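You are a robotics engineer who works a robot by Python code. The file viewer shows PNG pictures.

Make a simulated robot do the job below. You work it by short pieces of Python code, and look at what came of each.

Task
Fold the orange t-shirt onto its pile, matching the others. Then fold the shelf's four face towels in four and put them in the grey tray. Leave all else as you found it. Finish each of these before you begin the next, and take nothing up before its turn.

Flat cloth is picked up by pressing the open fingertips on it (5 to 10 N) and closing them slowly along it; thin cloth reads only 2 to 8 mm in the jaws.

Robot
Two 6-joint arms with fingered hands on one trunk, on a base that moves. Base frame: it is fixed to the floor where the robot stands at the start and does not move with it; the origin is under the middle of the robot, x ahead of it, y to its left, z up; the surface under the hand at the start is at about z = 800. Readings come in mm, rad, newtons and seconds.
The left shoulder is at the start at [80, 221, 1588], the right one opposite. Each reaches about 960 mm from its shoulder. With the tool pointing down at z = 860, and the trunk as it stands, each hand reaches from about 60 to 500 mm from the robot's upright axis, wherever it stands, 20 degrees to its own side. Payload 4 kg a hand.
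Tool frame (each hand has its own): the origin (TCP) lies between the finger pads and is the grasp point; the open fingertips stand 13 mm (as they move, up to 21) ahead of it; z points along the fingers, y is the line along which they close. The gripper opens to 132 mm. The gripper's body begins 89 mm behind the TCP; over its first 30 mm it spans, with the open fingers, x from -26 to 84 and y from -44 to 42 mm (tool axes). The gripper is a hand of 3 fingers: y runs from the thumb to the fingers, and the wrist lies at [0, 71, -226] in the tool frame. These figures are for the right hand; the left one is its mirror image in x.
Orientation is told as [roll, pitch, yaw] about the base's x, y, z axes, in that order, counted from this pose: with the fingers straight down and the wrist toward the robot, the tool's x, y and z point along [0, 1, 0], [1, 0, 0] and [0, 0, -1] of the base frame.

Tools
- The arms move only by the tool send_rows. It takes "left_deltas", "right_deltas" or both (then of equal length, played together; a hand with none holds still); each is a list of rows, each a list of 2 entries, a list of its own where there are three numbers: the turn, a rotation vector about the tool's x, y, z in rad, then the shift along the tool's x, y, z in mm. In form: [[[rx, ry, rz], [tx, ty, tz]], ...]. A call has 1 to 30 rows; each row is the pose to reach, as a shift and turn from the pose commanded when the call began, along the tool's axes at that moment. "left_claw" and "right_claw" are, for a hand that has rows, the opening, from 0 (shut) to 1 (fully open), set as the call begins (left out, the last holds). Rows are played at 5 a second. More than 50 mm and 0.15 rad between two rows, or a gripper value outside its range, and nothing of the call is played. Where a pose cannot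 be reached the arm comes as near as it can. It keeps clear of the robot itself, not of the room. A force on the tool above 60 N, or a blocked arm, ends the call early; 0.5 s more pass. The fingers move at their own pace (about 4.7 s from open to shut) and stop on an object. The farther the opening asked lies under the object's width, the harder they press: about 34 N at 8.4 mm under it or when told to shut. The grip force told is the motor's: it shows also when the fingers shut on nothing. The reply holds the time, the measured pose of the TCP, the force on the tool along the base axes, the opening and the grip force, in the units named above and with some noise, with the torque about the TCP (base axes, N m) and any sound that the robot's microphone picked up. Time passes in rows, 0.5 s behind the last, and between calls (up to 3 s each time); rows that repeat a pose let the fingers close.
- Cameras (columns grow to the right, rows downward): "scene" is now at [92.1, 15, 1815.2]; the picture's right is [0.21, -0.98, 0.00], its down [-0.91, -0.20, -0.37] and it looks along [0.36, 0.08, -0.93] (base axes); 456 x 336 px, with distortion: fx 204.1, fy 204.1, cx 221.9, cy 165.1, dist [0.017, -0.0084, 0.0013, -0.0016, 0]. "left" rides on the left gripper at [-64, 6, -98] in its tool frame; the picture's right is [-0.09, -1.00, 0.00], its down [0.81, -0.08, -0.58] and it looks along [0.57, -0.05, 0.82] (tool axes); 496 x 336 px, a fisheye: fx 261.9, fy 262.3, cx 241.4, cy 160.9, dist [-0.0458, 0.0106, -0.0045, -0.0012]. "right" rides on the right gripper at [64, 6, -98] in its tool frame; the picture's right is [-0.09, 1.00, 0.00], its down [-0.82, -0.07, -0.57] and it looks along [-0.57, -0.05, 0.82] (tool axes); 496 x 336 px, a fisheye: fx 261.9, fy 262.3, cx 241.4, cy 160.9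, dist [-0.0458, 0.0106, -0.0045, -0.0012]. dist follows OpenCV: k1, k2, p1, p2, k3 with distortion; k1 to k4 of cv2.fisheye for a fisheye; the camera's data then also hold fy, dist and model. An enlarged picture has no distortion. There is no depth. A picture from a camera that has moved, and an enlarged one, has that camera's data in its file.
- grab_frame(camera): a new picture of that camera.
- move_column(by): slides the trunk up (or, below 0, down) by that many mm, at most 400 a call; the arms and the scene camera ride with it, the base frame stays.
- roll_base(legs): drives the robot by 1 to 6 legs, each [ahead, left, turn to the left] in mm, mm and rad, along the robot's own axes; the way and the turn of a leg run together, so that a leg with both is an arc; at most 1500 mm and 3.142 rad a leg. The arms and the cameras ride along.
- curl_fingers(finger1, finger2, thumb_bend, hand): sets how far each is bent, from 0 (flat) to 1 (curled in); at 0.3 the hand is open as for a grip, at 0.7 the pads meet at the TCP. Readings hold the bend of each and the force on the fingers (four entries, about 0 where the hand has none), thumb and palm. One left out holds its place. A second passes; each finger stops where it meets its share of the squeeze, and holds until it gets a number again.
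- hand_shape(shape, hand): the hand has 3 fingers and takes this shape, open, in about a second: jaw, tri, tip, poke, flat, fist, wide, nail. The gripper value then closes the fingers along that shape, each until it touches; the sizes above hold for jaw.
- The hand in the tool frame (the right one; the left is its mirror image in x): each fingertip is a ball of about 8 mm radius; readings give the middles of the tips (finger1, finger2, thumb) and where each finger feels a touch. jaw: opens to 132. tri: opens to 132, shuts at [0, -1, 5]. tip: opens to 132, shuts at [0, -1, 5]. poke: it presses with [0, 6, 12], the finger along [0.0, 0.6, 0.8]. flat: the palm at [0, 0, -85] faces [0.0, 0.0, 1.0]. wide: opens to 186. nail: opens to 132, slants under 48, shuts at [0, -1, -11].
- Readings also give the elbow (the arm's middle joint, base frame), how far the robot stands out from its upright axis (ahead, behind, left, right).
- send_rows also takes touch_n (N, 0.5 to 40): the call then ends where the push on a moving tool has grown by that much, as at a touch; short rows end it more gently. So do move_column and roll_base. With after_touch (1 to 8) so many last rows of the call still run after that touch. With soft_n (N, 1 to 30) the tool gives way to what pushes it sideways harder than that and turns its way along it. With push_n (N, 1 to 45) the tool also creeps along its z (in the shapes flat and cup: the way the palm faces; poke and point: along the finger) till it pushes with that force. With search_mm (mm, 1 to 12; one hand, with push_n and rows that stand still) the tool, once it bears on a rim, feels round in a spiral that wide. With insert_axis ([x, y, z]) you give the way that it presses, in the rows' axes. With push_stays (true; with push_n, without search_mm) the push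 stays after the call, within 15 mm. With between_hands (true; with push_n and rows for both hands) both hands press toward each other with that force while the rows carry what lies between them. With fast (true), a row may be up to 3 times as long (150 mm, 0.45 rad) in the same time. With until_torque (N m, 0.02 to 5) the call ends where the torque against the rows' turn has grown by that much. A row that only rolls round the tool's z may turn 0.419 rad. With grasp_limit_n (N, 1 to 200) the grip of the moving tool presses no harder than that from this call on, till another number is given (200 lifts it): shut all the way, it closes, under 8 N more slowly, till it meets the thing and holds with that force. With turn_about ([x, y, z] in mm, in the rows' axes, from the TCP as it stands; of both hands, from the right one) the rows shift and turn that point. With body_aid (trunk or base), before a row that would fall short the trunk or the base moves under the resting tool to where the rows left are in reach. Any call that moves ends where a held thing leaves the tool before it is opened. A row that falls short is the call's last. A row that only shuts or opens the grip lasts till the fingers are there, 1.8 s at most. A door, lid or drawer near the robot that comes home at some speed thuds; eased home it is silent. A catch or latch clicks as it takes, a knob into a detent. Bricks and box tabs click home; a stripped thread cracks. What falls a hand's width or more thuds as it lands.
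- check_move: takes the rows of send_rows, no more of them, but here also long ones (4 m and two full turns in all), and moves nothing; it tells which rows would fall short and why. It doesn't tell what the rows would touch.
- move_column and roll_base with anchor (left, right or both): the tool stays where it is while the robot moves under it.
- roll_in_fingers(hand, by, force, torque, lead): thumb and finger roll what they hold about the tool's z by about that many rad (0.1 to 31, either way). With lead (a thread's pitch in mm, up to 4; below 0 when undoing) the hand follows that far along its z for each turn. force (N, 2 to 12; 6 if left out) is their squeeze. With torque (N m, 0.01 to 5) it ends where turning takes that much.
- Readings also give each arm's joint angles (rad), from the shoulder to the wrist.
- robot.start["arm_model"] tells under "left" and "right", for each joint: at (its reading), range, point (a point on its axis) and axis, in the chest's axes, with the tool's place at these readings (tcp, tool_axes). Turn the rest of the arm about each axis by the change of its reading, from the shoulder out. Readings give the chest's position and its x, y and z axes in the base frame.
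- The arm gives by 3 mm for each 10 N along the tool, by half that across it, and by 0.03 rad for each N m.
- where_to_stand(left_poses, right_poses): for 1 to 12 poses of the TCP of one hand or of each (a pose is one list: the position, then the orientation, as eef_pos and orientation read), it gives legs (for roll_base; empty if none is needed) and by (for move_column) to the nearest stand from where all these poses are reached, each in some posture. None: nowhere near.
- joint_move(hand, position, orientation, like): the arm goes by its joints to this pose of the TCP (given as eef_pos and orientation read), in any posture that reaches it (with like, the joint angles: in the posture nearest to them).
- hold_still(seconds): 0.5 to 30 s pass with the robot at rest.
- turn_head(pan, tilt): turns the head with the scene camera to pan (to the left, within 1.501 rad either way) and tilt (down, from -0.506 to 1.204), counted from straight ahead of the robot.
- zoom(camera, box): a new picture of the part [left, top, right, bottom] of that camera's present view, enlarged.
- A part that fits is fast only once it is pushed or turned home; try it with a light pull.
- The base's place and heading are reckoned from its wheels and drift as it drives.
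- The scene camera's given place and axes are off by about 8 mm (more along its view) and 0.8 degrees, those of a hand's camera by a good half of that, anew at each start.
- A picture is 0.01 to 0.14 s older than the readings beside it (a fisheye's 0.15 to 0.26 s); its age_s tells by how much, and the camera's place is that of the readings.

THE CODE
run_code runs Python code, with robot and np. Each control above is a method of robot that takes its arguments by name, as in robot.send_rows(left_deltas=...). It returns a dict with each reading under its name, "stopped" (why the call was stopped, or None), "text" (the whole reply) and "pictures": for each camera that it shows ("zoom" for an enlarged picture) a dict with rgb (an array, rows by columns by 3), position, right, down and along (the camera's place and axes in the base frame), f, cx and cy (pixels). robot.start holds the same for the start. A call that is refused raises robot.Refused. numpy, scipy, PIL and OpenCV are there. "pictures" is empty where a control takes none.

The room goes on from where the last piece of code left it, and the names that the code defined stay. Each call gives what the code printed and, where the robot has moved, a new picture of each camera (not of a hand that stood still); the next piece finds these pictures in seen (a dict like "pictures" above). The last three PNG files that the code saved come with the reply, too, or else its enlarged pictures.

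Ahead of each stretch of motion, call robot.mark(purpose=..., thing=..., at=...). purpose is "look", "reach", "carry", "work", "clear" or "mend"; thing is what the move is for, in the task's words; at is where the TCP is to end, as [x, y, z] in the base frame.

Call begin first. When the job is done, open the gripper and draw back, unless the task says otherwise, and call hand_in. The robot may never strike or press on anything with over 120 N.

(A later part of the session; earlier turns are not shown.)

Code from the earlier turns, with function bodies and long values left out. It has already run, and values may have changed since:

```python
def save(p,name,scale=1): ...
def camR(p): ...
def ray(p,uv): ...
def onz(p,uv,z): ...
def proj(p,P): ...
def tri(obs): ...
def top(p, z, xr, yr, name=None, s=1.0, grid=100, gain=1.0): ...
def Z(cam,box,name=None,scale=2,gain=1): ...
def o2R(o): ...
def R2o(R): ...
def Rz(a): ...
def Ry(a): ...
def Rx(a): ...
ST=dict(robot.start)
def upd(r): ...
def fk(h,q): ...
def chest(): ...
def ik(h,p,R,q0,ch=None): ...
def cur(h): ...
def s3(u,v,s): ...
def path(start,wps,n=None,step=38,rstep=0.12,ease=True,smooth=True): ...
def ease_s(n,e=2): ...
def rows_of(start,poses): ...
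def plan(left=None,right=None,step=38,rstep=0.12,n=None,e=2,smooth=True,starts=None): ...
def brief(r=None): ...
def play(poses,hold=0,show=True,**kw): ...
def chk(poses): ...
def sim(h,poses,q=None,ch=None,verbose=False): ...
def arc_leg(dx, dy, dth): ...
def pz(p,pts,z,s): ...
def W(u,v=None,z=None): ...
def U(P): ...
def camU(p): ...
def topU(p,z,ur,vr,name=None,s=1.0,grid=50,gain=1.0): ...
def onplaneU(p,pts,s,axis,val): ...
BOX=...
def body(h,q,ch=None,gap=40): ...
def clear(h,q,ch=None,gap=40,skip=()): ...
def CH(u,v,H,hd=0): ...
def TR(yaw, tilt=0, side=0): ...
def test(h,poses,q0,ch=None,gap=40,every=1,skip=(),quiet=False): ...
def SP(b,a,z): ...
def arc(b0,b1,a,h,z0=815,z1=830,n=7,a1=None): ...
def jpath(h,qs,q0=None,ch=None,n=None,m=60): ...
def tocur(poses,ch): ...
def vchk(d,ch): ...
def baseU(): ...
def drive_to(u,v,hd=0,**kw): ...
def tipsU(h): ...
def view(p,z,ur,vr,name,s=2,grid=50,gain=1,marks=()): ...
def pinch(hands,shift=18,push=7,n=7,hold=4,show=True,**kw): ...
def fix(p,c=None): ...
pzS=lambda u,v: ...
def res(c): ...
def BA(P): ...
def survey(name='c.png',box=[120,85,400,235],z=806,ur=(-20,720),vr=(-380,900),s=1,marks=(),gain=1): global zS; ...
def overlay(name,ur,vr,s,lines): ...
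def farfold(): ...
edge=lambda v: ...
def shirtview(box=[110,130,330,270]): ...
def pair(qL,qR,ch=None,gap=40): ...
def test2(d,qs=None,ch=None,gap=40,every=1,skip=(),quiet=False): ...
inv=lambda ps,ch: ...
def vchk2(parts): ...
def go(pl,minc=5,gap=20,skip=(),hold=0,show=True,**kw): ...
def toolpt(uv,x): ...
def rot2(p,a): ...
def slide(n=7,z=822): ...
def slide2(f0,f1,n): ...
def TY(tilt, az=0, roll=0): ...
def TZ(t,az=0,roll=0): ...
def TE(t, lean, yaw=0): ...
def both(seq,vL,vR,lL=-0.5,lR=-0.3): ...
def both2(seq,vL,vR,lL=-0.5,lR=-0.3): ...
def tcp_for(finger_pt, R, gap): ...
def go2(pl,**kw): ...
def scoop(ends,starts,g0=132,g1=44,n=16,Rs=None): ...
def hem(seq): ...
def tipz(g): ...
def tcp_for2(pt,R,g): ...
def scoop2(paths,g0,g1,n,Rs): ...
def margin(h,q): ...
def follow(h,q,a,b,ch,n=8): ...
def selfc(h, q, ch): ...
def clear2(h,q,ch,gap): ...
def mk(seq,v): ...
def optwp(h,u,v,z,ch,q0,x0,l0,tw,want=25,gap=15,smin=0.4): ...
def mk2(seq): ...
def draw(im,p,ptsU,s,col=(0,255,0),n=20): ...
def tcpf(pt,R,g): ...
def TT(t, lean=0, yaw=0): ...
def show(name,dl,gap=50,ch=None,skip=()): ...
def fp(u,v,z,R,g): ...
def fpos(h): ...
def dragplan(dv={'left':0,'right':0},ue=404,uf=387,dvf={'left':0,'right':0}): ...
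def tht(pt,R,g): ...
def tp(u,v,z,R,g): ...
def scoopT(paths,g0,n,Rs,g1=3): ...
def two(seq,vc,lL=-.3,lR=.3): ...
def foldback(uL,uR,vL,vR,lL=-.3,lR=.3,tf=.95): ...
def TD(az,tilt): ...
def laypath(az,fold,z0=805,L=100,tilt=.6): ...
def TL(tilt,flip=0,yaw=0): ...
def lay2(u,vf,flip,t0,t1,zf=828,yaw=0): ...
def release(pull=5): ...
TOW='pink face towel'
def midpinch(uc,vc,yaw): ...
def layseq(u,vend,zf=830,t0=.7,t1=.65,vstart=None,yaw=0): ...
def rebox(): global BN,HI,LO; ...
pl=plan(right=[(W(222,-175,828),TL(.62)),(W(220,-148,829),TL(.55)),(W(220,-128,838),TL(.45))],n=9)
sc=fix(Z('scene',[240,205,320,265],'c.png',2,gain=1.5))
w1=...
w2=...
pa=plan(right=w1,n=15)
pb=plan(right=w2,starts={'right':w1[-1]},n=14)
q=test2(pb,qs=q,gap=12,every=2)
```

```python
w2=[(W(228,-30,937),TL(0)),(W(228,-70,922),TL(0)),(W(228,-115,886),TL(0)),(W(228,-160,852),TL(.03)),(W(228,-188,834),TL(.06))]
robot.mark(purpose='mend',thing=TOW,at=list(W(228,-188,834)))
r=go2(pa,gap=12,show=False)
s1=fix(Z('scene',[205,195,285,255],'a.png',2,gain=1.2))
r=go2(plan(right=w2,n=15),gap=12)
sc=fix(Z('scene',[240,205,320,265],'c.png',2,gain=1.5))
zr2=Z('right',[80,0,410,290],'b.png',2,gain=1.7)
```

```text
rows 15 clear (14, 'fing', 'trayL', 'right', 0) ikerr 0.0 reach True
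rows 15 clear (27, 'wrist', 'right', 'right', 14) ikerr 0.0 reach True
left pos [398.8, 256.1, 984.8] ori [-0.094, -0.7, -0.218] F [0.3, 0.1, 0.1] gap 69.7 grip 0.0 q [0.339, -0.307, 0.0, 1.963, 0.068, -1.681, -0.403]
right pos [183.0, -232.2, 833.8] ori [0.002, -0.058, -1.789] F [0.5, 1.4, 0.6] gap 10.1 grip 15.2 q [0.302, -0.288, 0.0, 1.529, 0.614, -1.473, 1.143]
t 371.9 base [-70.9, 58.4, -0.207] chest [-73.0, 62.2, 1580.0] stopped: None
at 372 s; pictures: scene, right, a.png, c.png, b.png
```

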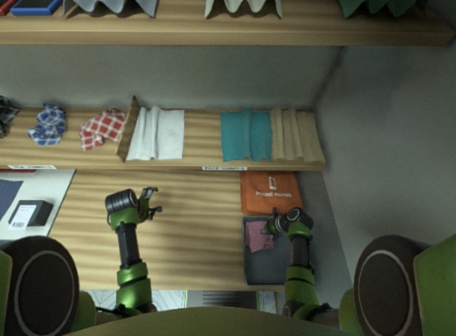

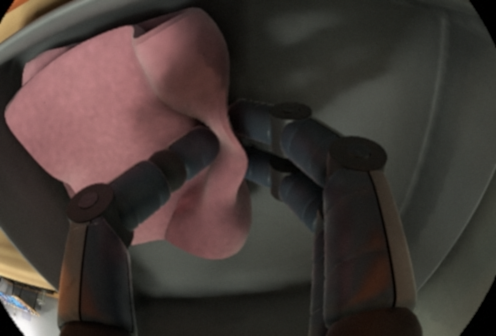

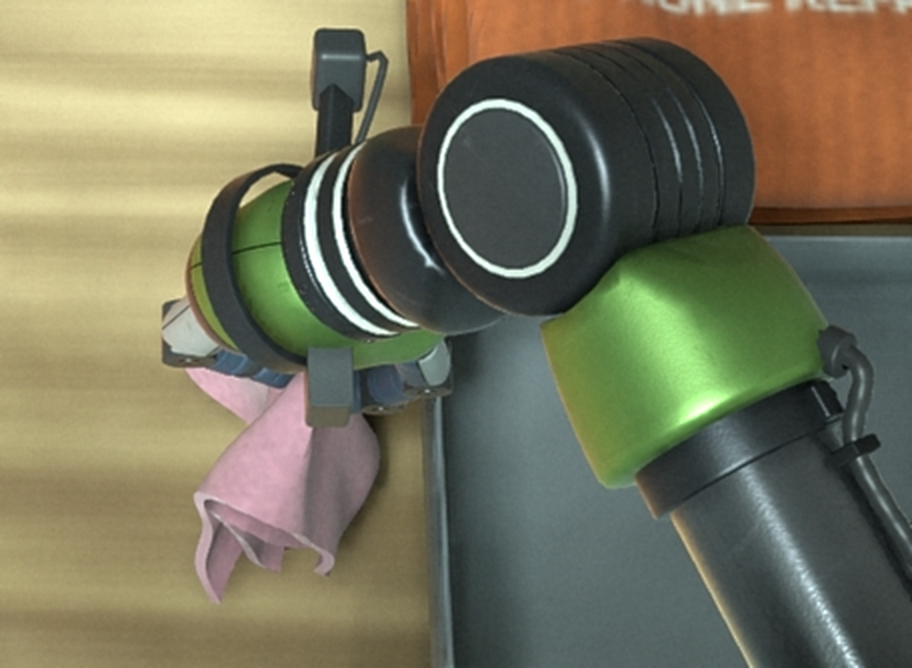

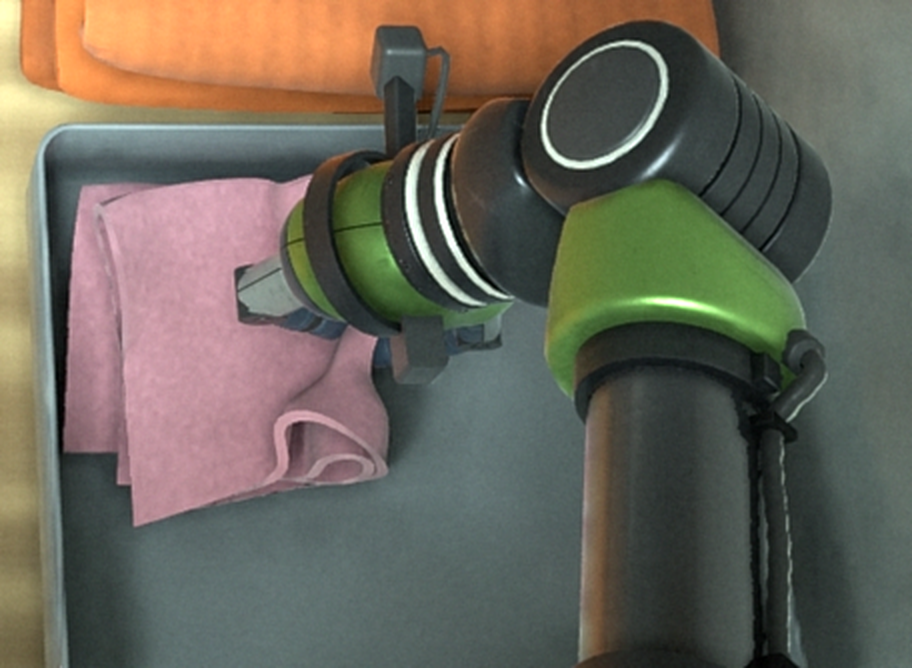

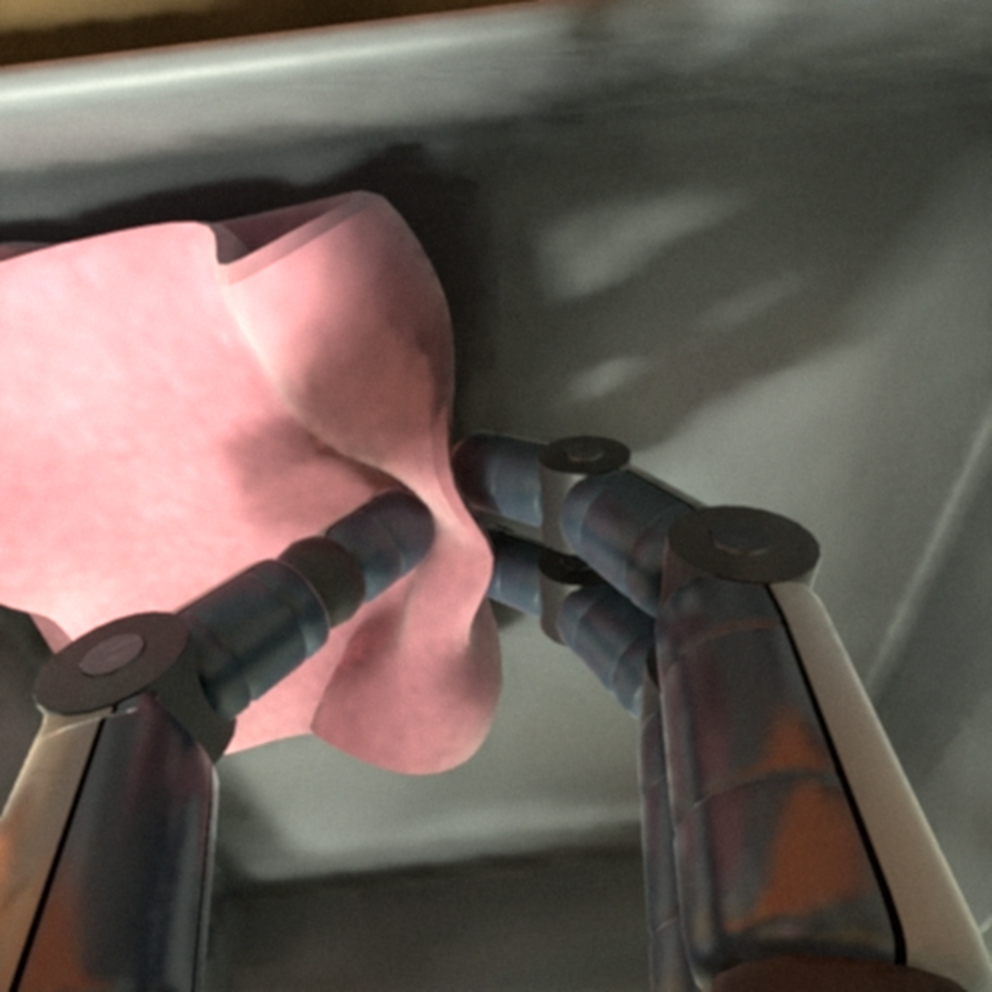

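```python
w1=[(W(226,-172,868),TL(.06)),(W(226,-140,905),TL(.03))]
r=go2(plan(right=w1,n=6),gap=12,show=False,hold=1)
s1=fix(Z('scene',[240,205,320,265],'a.png',2,gain=1.5))
zr2=Z('right',[80,0,410,290],'b.png',2,gain=1.7)
```

```text
rows 6 clear (29, 'wrist', 'right', 'right', 0) ikerr 0.0 reach True
at 374 s; pictures: scene, right, a.png, b.png
```

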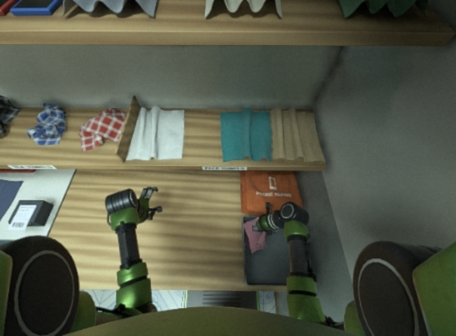

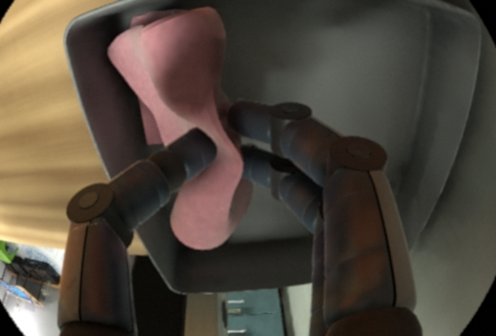

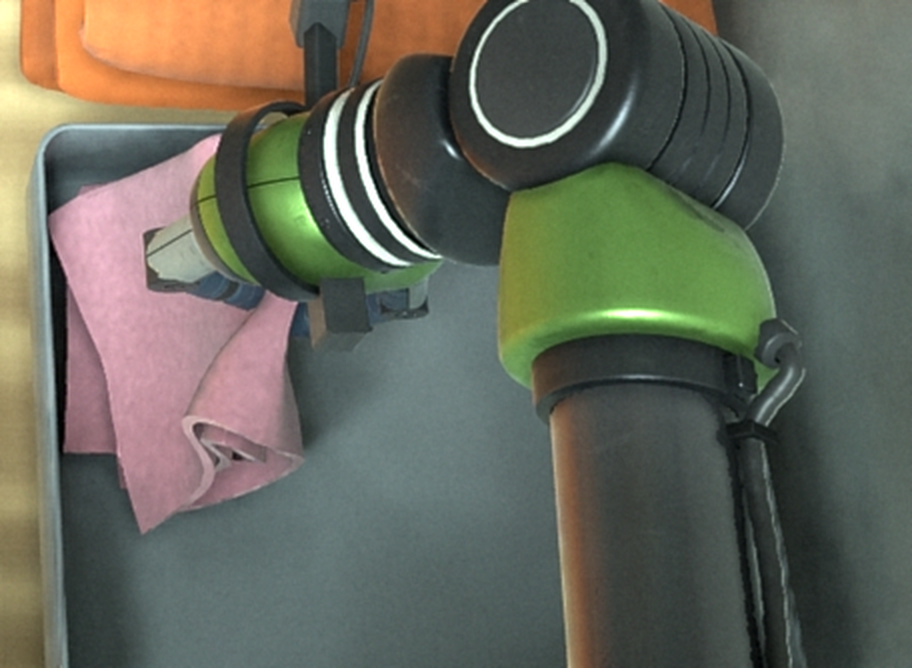

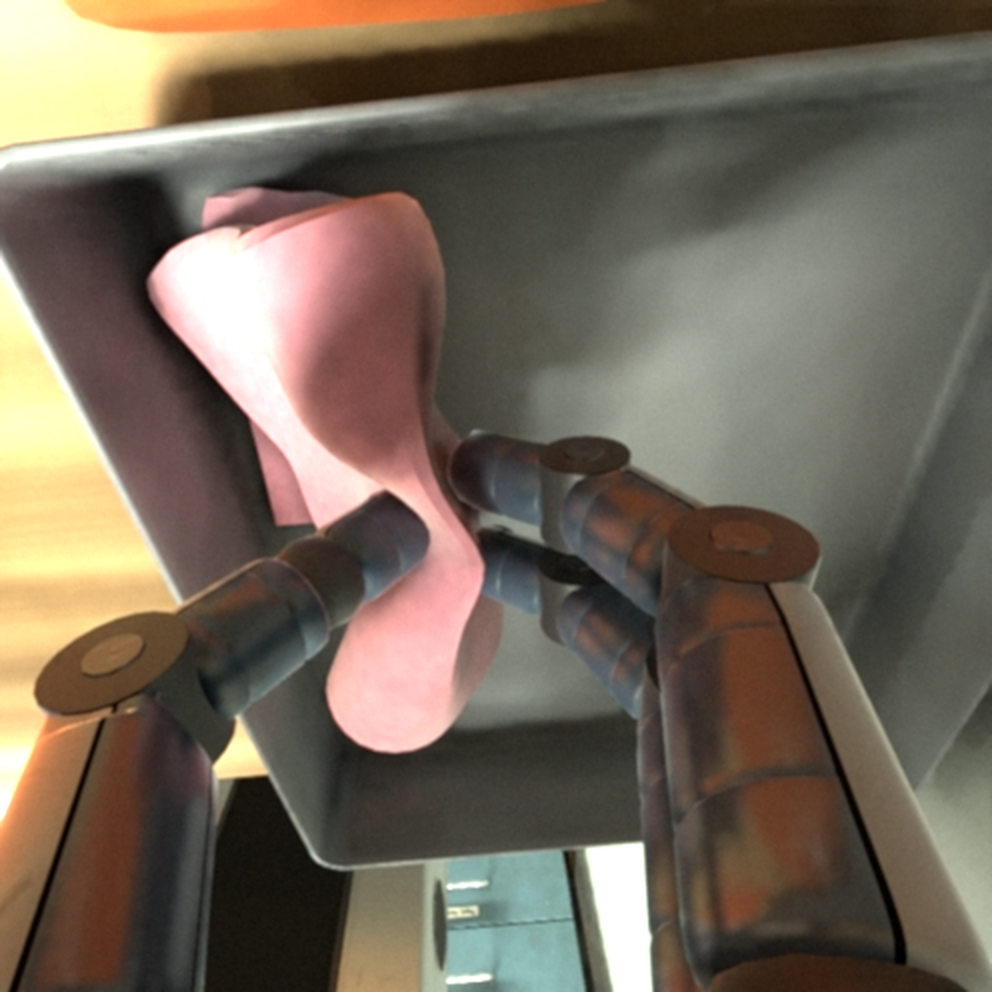

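```python
w1=[(W(226,-126,898),TL(.03,0,-.08)),(W(226,-132,872),TL(.03,0,-.08)),(W(226,-152,848),TL(.03,0,-.06)),(W(226,-168,834),TL(.03,0,-.04))]
r=go2(plan(right=w1,n=10),gap=12,show=False)
s1=fix(Z('scene',[240,205,320,265],'a.png',2,gain=1.5))
zr2=Z('right',[40,0,370,290],'b.png',2,gain=1.7)
```

```text
rows 10 clear (41, 'wrist', 'right', 'right', 9) ikerr 0.0 reach True
at 376 s; pictures: scene, right, a.png, b.png
```

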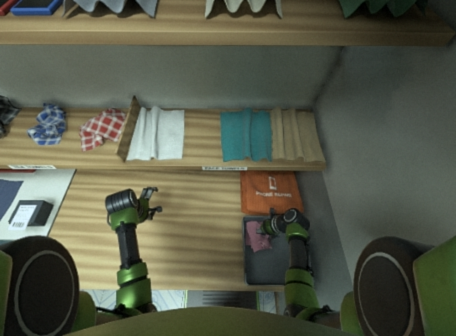

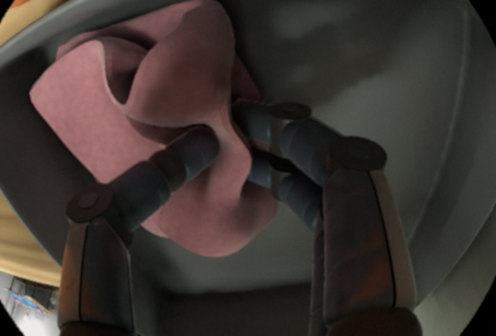

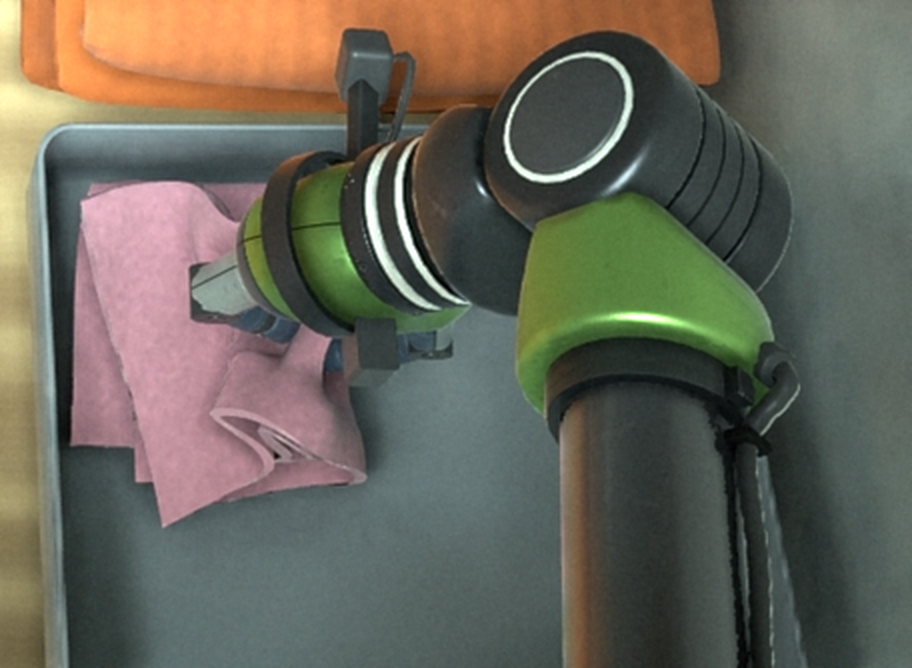

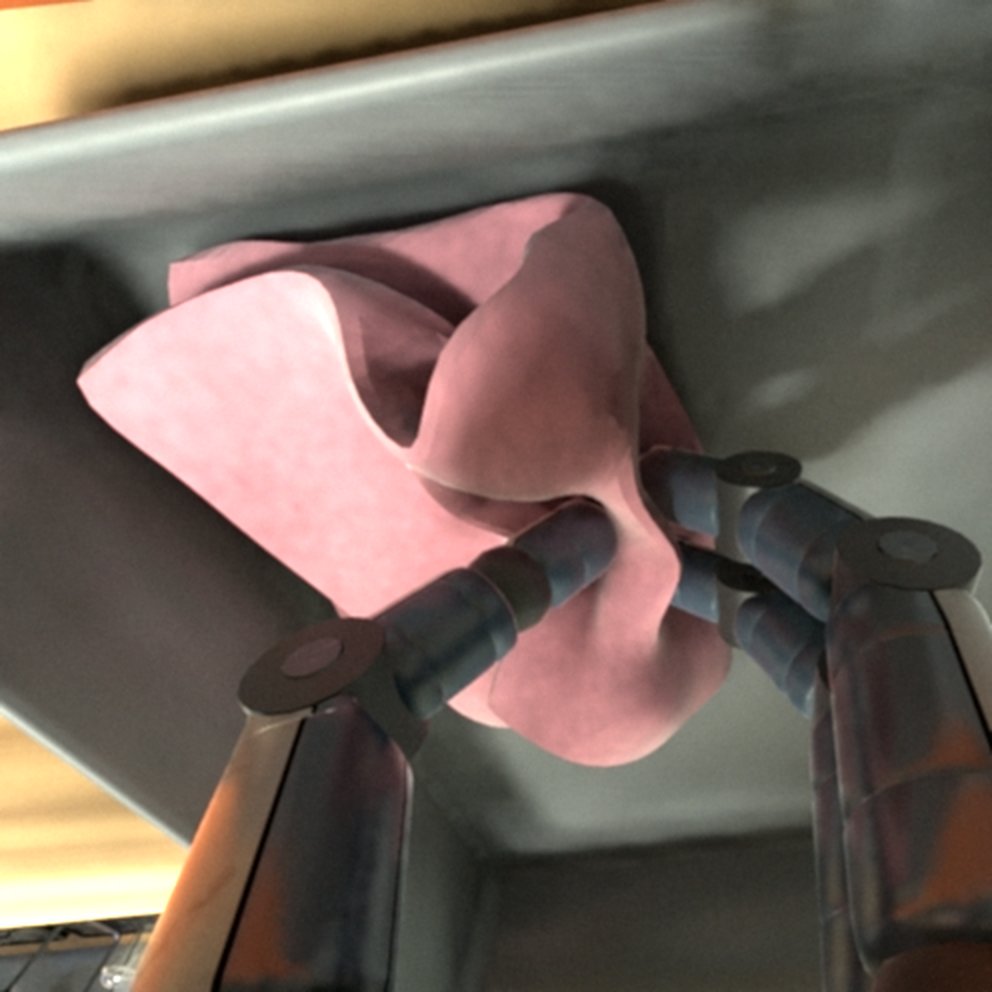

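```python
print(BOX)
z=Z('scene',[235,200,325,290],'a.png',2)
r=robot.grab_frame(camera='right'); save(r['pictures']['right'],'b.png',2)
r=robot.grab_frame(camera='scene'); save(r['pictures']['scene'],'c.png',2)
```

```text
{'table': ([5, -345, 760], [690, 870, 801]), 'shelf': ([398, -345, 1130], [700, 1900, 1160]), 'upper': ([380, -330, 1600], [690, 1900, 1640]), 'back': ([697, -400, 0], [900, 2500, 2500]), 'right': ([-2000, -600, 0], [900, -340, 2500]), 'div': ([400, 398, 1165], [700, 414, 1246]), 'brk1': ([465, -345, 1095], [700, -305, 1125]), 'brk2': ([565, -345, 1050], [700, -305, 1125]), 'brk3': ([640, -345, 990], [700, -305, 1125]), 'pile': ([320, -345, 800], [675, -50, 870]), 'trayL': ([22, -62, 800], [306, -50, 868]), 'trayR': ([22, -340, 800], [306, -328, 868]), 'trayN': ([22, -340, 800], [34, -50, 868]), 'trayF': ([295, -340, 800], [306, -50, 868])}
at 376 s; pictures: a.png, b.png, c.png
```

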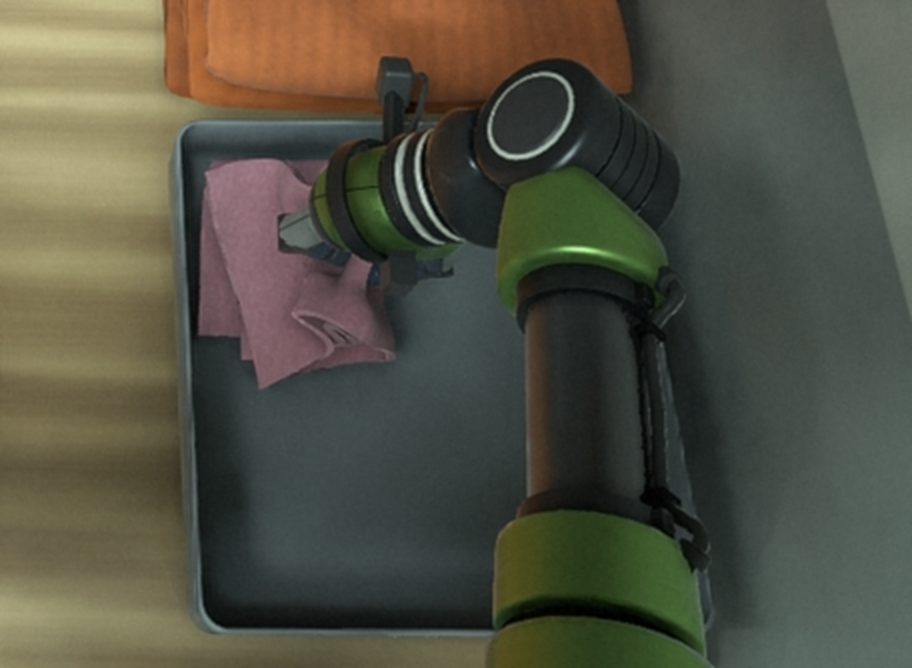

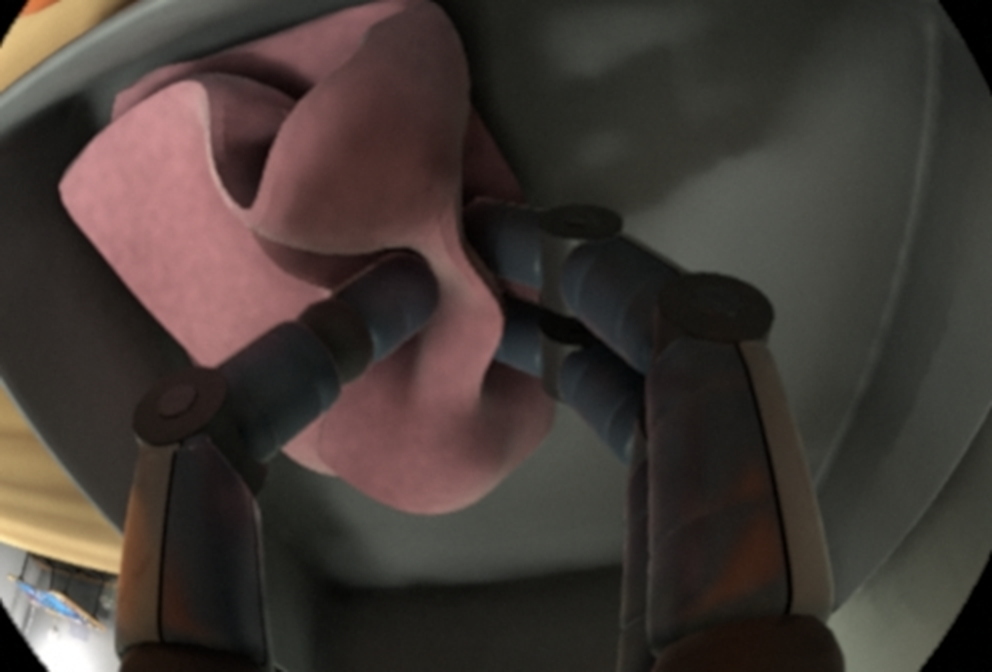

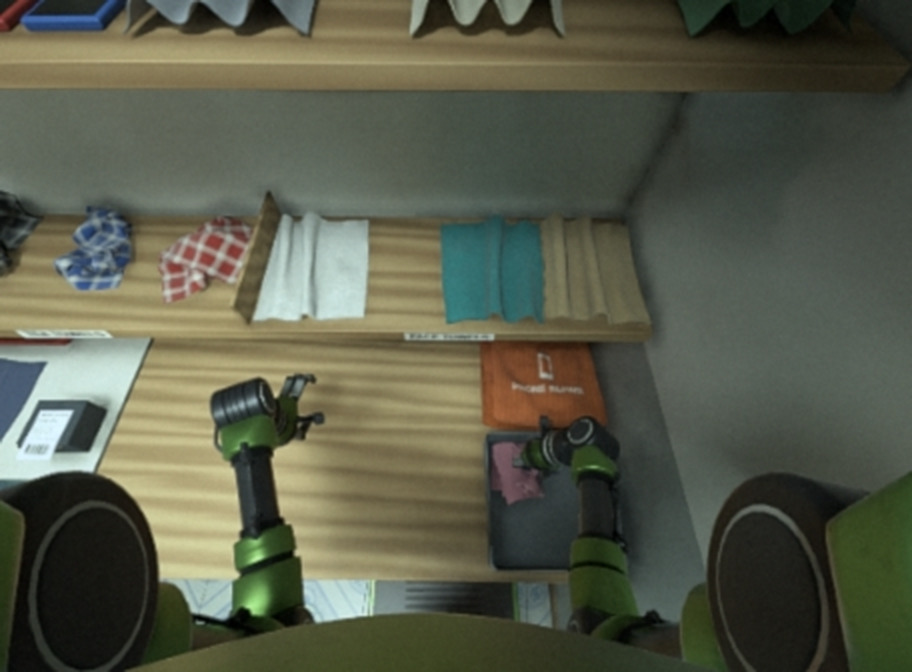

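```python
robot.mark(purpose='work',thing='pink face towel',at=list(W(228,-198,836)))
pl=plan(right=[(W(227,-180,846),TL(.04,0,-.02)),(W(228,-198,836),TL(.07,0,0))],n=6)
r=go2(pl,gap=10,minc=0,show=False)
print(U(cur('right')[0]).round(), ST['right_wrist_force'],ST['right_finger_gap'])
z=Z('scene',[235,200,325,290],'a.png',2)
r=robot.grab_frame(camera='right'); save(r['pictures']['right'],'b.png',2)
```

```text
rows 6 clear (20, 'wrist', 'right', 'right', 5) ikerr 0.0 reach True
[ 228. -198.  835.] [0.6, 1.1, 0.5] 10.1
at 378 s; pictures: scene, right, a.png, b.png
```

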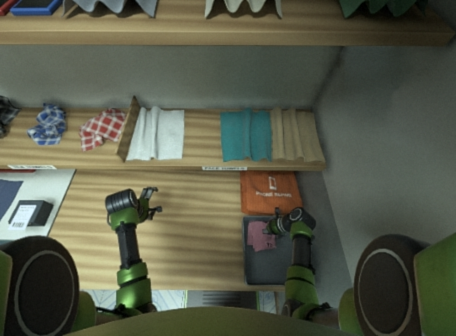

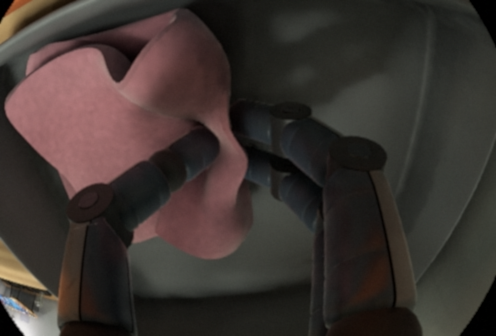

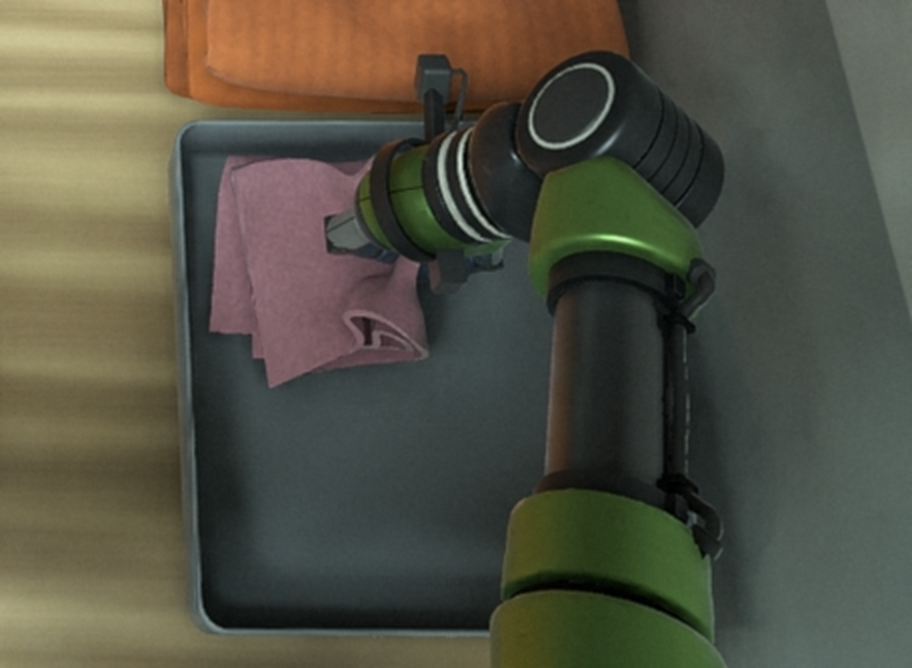

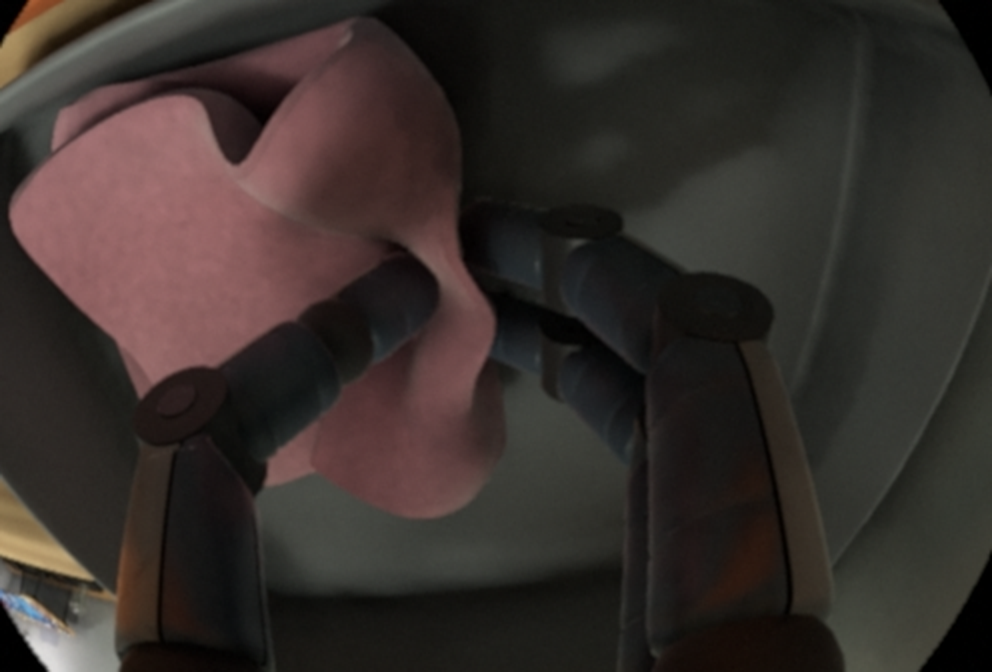

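```python
print(tipsU('right').round())
z=Z('right',[60,0,330,290],'a.png',2,gain=1.6)
```

```text
[[ 241. -208.  833.]
 [ 215. -206.  831.]
 [ 229. -186.  831.]]
at 378 s; pictures: a.png
```

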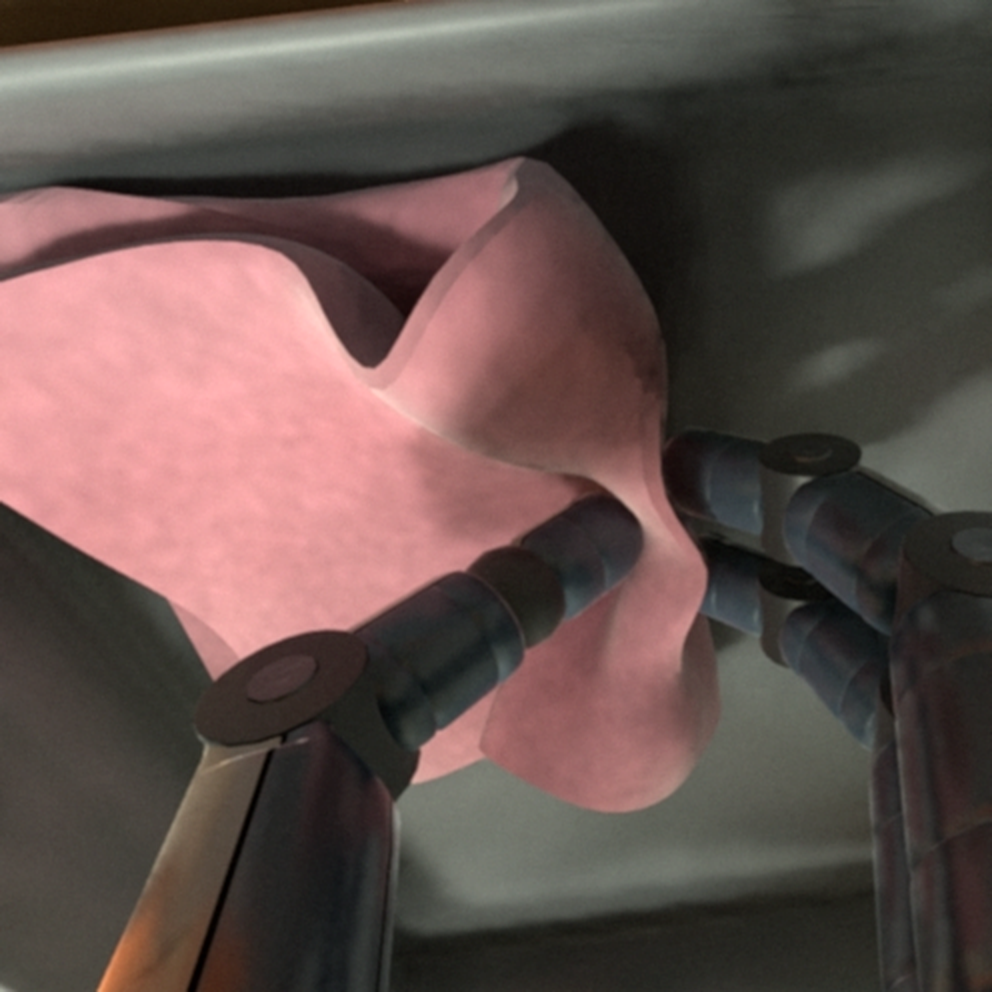

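```python
seq=[(-187,833,.08,15),(-190,837,.10,20),(-196,841,.14,26),(-204,842,.19,31),(-213,842,.24,37),(-222,842,.29,42),(-230,846,.33,46),(-235,858,.36,46),(-234,882,.36,46),(-224,912,.33,46),(-205,940,.28,46),(-190,955,.25,46)]
pl={'right':[tp(229,v,z,TL(t),g) for v,z,t,g in seq]}
test('right',pl['right'],ST['right_joint angles'],gap=46)
robot.mark(purpose='clear',thing='pink face towel',at=list(pl['right'][-1][0]))
r=go2(pl,gap=46,minc=3,right_claw=.35,show=False)
print(U(cur('right')[0]).round(), ST['right_wrist_force'],ST['right_finger_gap'])
z=Z('scene',[235,200,325,290],'a.png',2)
r=robot.grab_frame(camera='right'); save(r['pictures']['right'],'b.png',2)
```

```text
[ 229. -203.  838.] [ 0.33 -0.28  1.54  0.58 -1.5   1.13] err 0.0 (17, 'wrist', 'right')
   [ 229. -209.  843.] [ 0.33 -0.28  1.56  0.56 -1.51  1.14] err 0.0 (15, 'wrist', 'right')
   [ 229. -217.  848.] [ 0.33 -0.29  1.59  0.53 -1.51  1.15] err 0.0 (15, 'wrist', 'right')
   [ 229. -227.  851.] [ 0.33 -0.3   1.61  0.48 -1.49  1.17] err 0.0 (16, 'wrist', 'right')
   [ 229. -239.  852.] [ 0.33 -0.3   1.62  0.43 -1.48  1.18] err 0.0 (15, 'wrist', 'right')
   [ 229. -250.  854.] [ 0.32 -0.3   1.63  0.39 -1.47  1.19] err 0.0 (15, 'wrist', 'right')
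   [ 229. -259.  860.] [ 0.32 -0.31  1.65  0.35 -1.47  1.2 ] err 0.0 (15, 'wrist', 'right')
   [ 229. -264.  873.] [ 0.31 -0.32  1.7   0.32 -1.49  1.22] err 0.0 (17, 'wrist', 'right')
   [ 229. -263.  897.] [ 0.31 -0.34  1.78  0.32 -1.55  1.25] err 0.0 (17, 'wrist', 'right')
   [ 229. -253.  926.] [ 0.3  -0.36  1.88  0.35 -1.63  1.28] err 0.0 (20, 'wrist', 'right')
   [ 229. -235.  953.] [ 0.27 -0.37  1.97  0.41 -1.71  1.34] err 0.0 (27, 'wrist', 'right')
   [ 229. -220.  967.] [ 0.24 -0.38  2.02  0.44 -1.73  1.39] err 0.0 (34, 'wrist', 'right')
right max err 0.0 worst (15, 'wrist', 'right') max jump 0.1
rows 12 clear (15, 'wrist', 'right', 'right', 1) ikerr 0.0 reach True
[ 229. -220.  967.] [0.3, 0.1, -0.5] 46.5
at 381 s; pictures: scene, right, a.png, b.png
```

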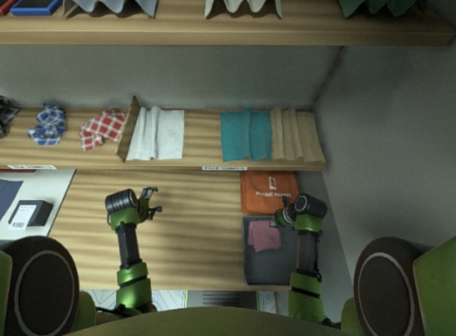

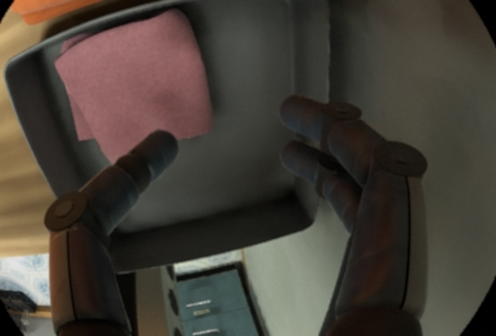

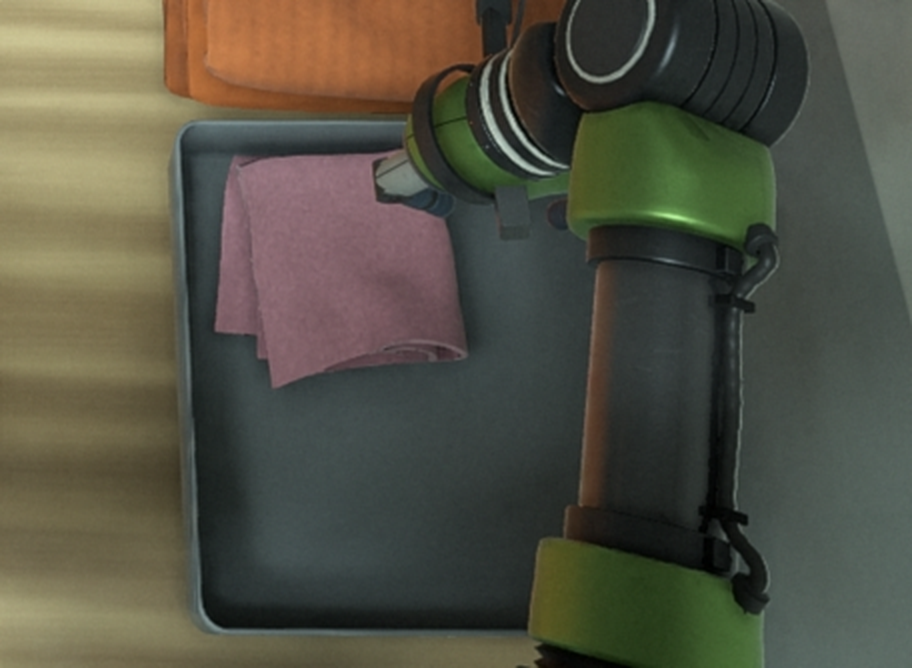

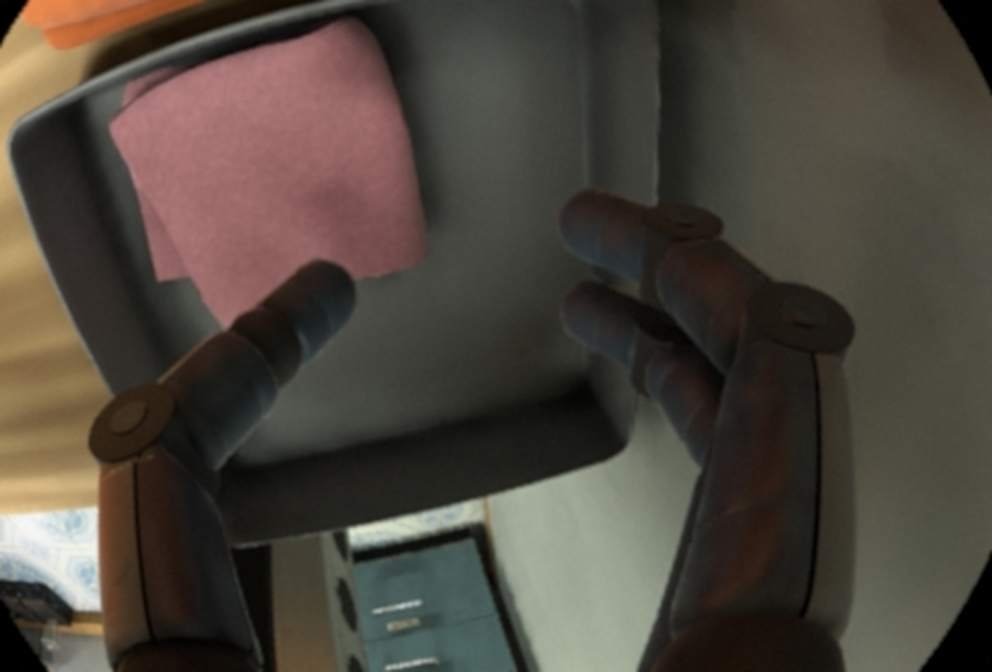

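```python
z=Z('scene',[240,212,295,258],'a.png',2,gain=1.3)
view(fix(z),812,(130,320),(-240,-40),'b.png',s=4,grid=25,gain=1.3)
z2=Z('right',[30,0,240,180],None)
view(z2,812,(130,320),(-240,-40),'c.png',s=4,grid=25,gain=1.7)
```

```text
at 381 s; pictures: a.png, b.png, c.png
```

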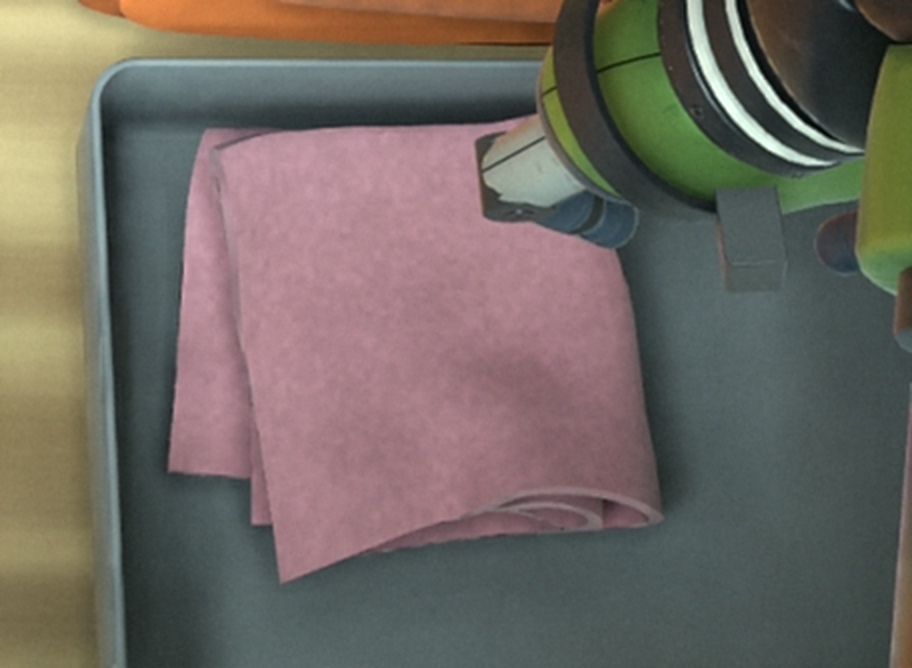

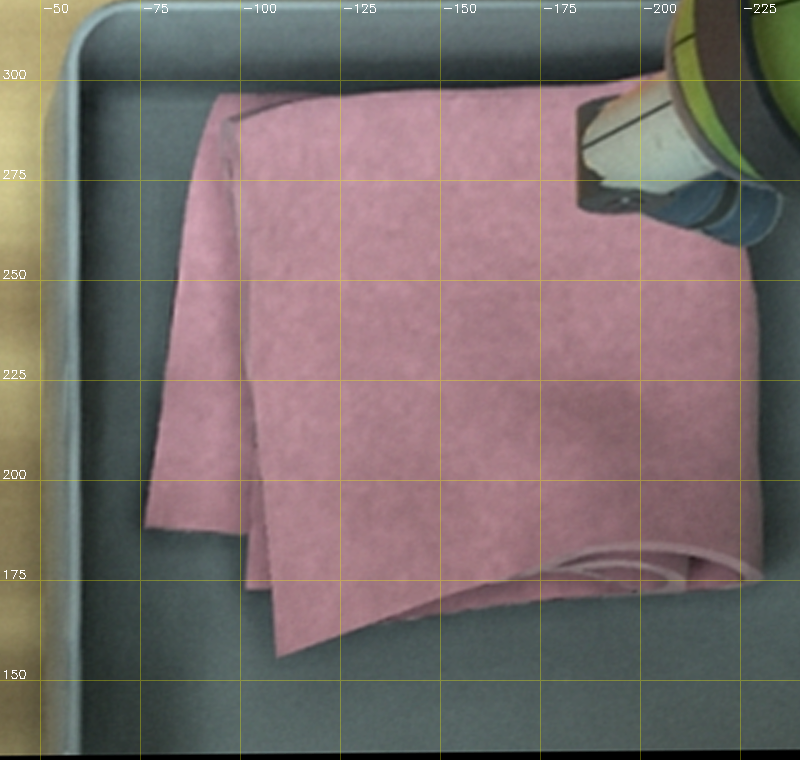

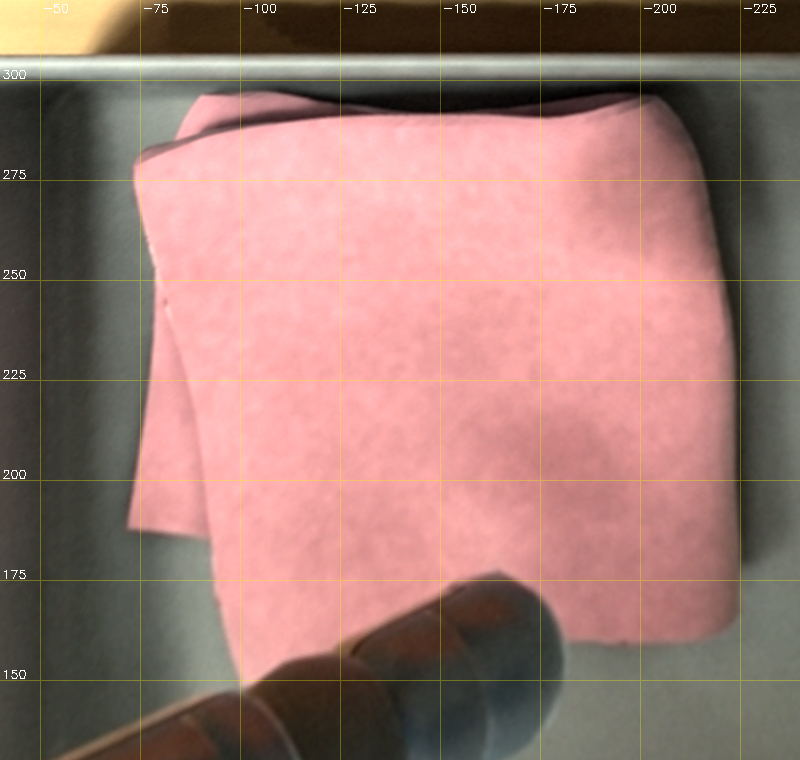

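```python
z=Z('scene',[110,88,200,175],'a.png',2)
view(fix(z),1166,(380,720),(150,450),'b.png',s=2.6,grid=25)
z=Z('scene',[210,88,335,178],None)
view(fix(z),1166,(380,720),(-370,100),'c.png',s=2,grid=25,gain=1.3)
brief()
```

```text
left pos [398.8, 256.0, 984.9] ori [-0.094, -0.7, -0.218] F [-0.1, 0.1, -0.1] gap 69.7 grip 0.1 q [0.339, -0.307, 0.0, 1.963, 0.068, -1.681, -0.403]
right pos [176.7, -264.0, 966.6] ori [0.0, -0.251, -1.784] F [0.3, 0.1, -0.5] gap 46.5 grip 0.1 q [0.248, -0.38, 0.0, 2.019, 0.44, -1.737, 1.379]
t 381.1 base [-70.9, 58.4, -0.207] chest [-73.0, 62.0, 1580.0] stopped: None
at 381 s; pictures: a.png, b.png, c.png
```

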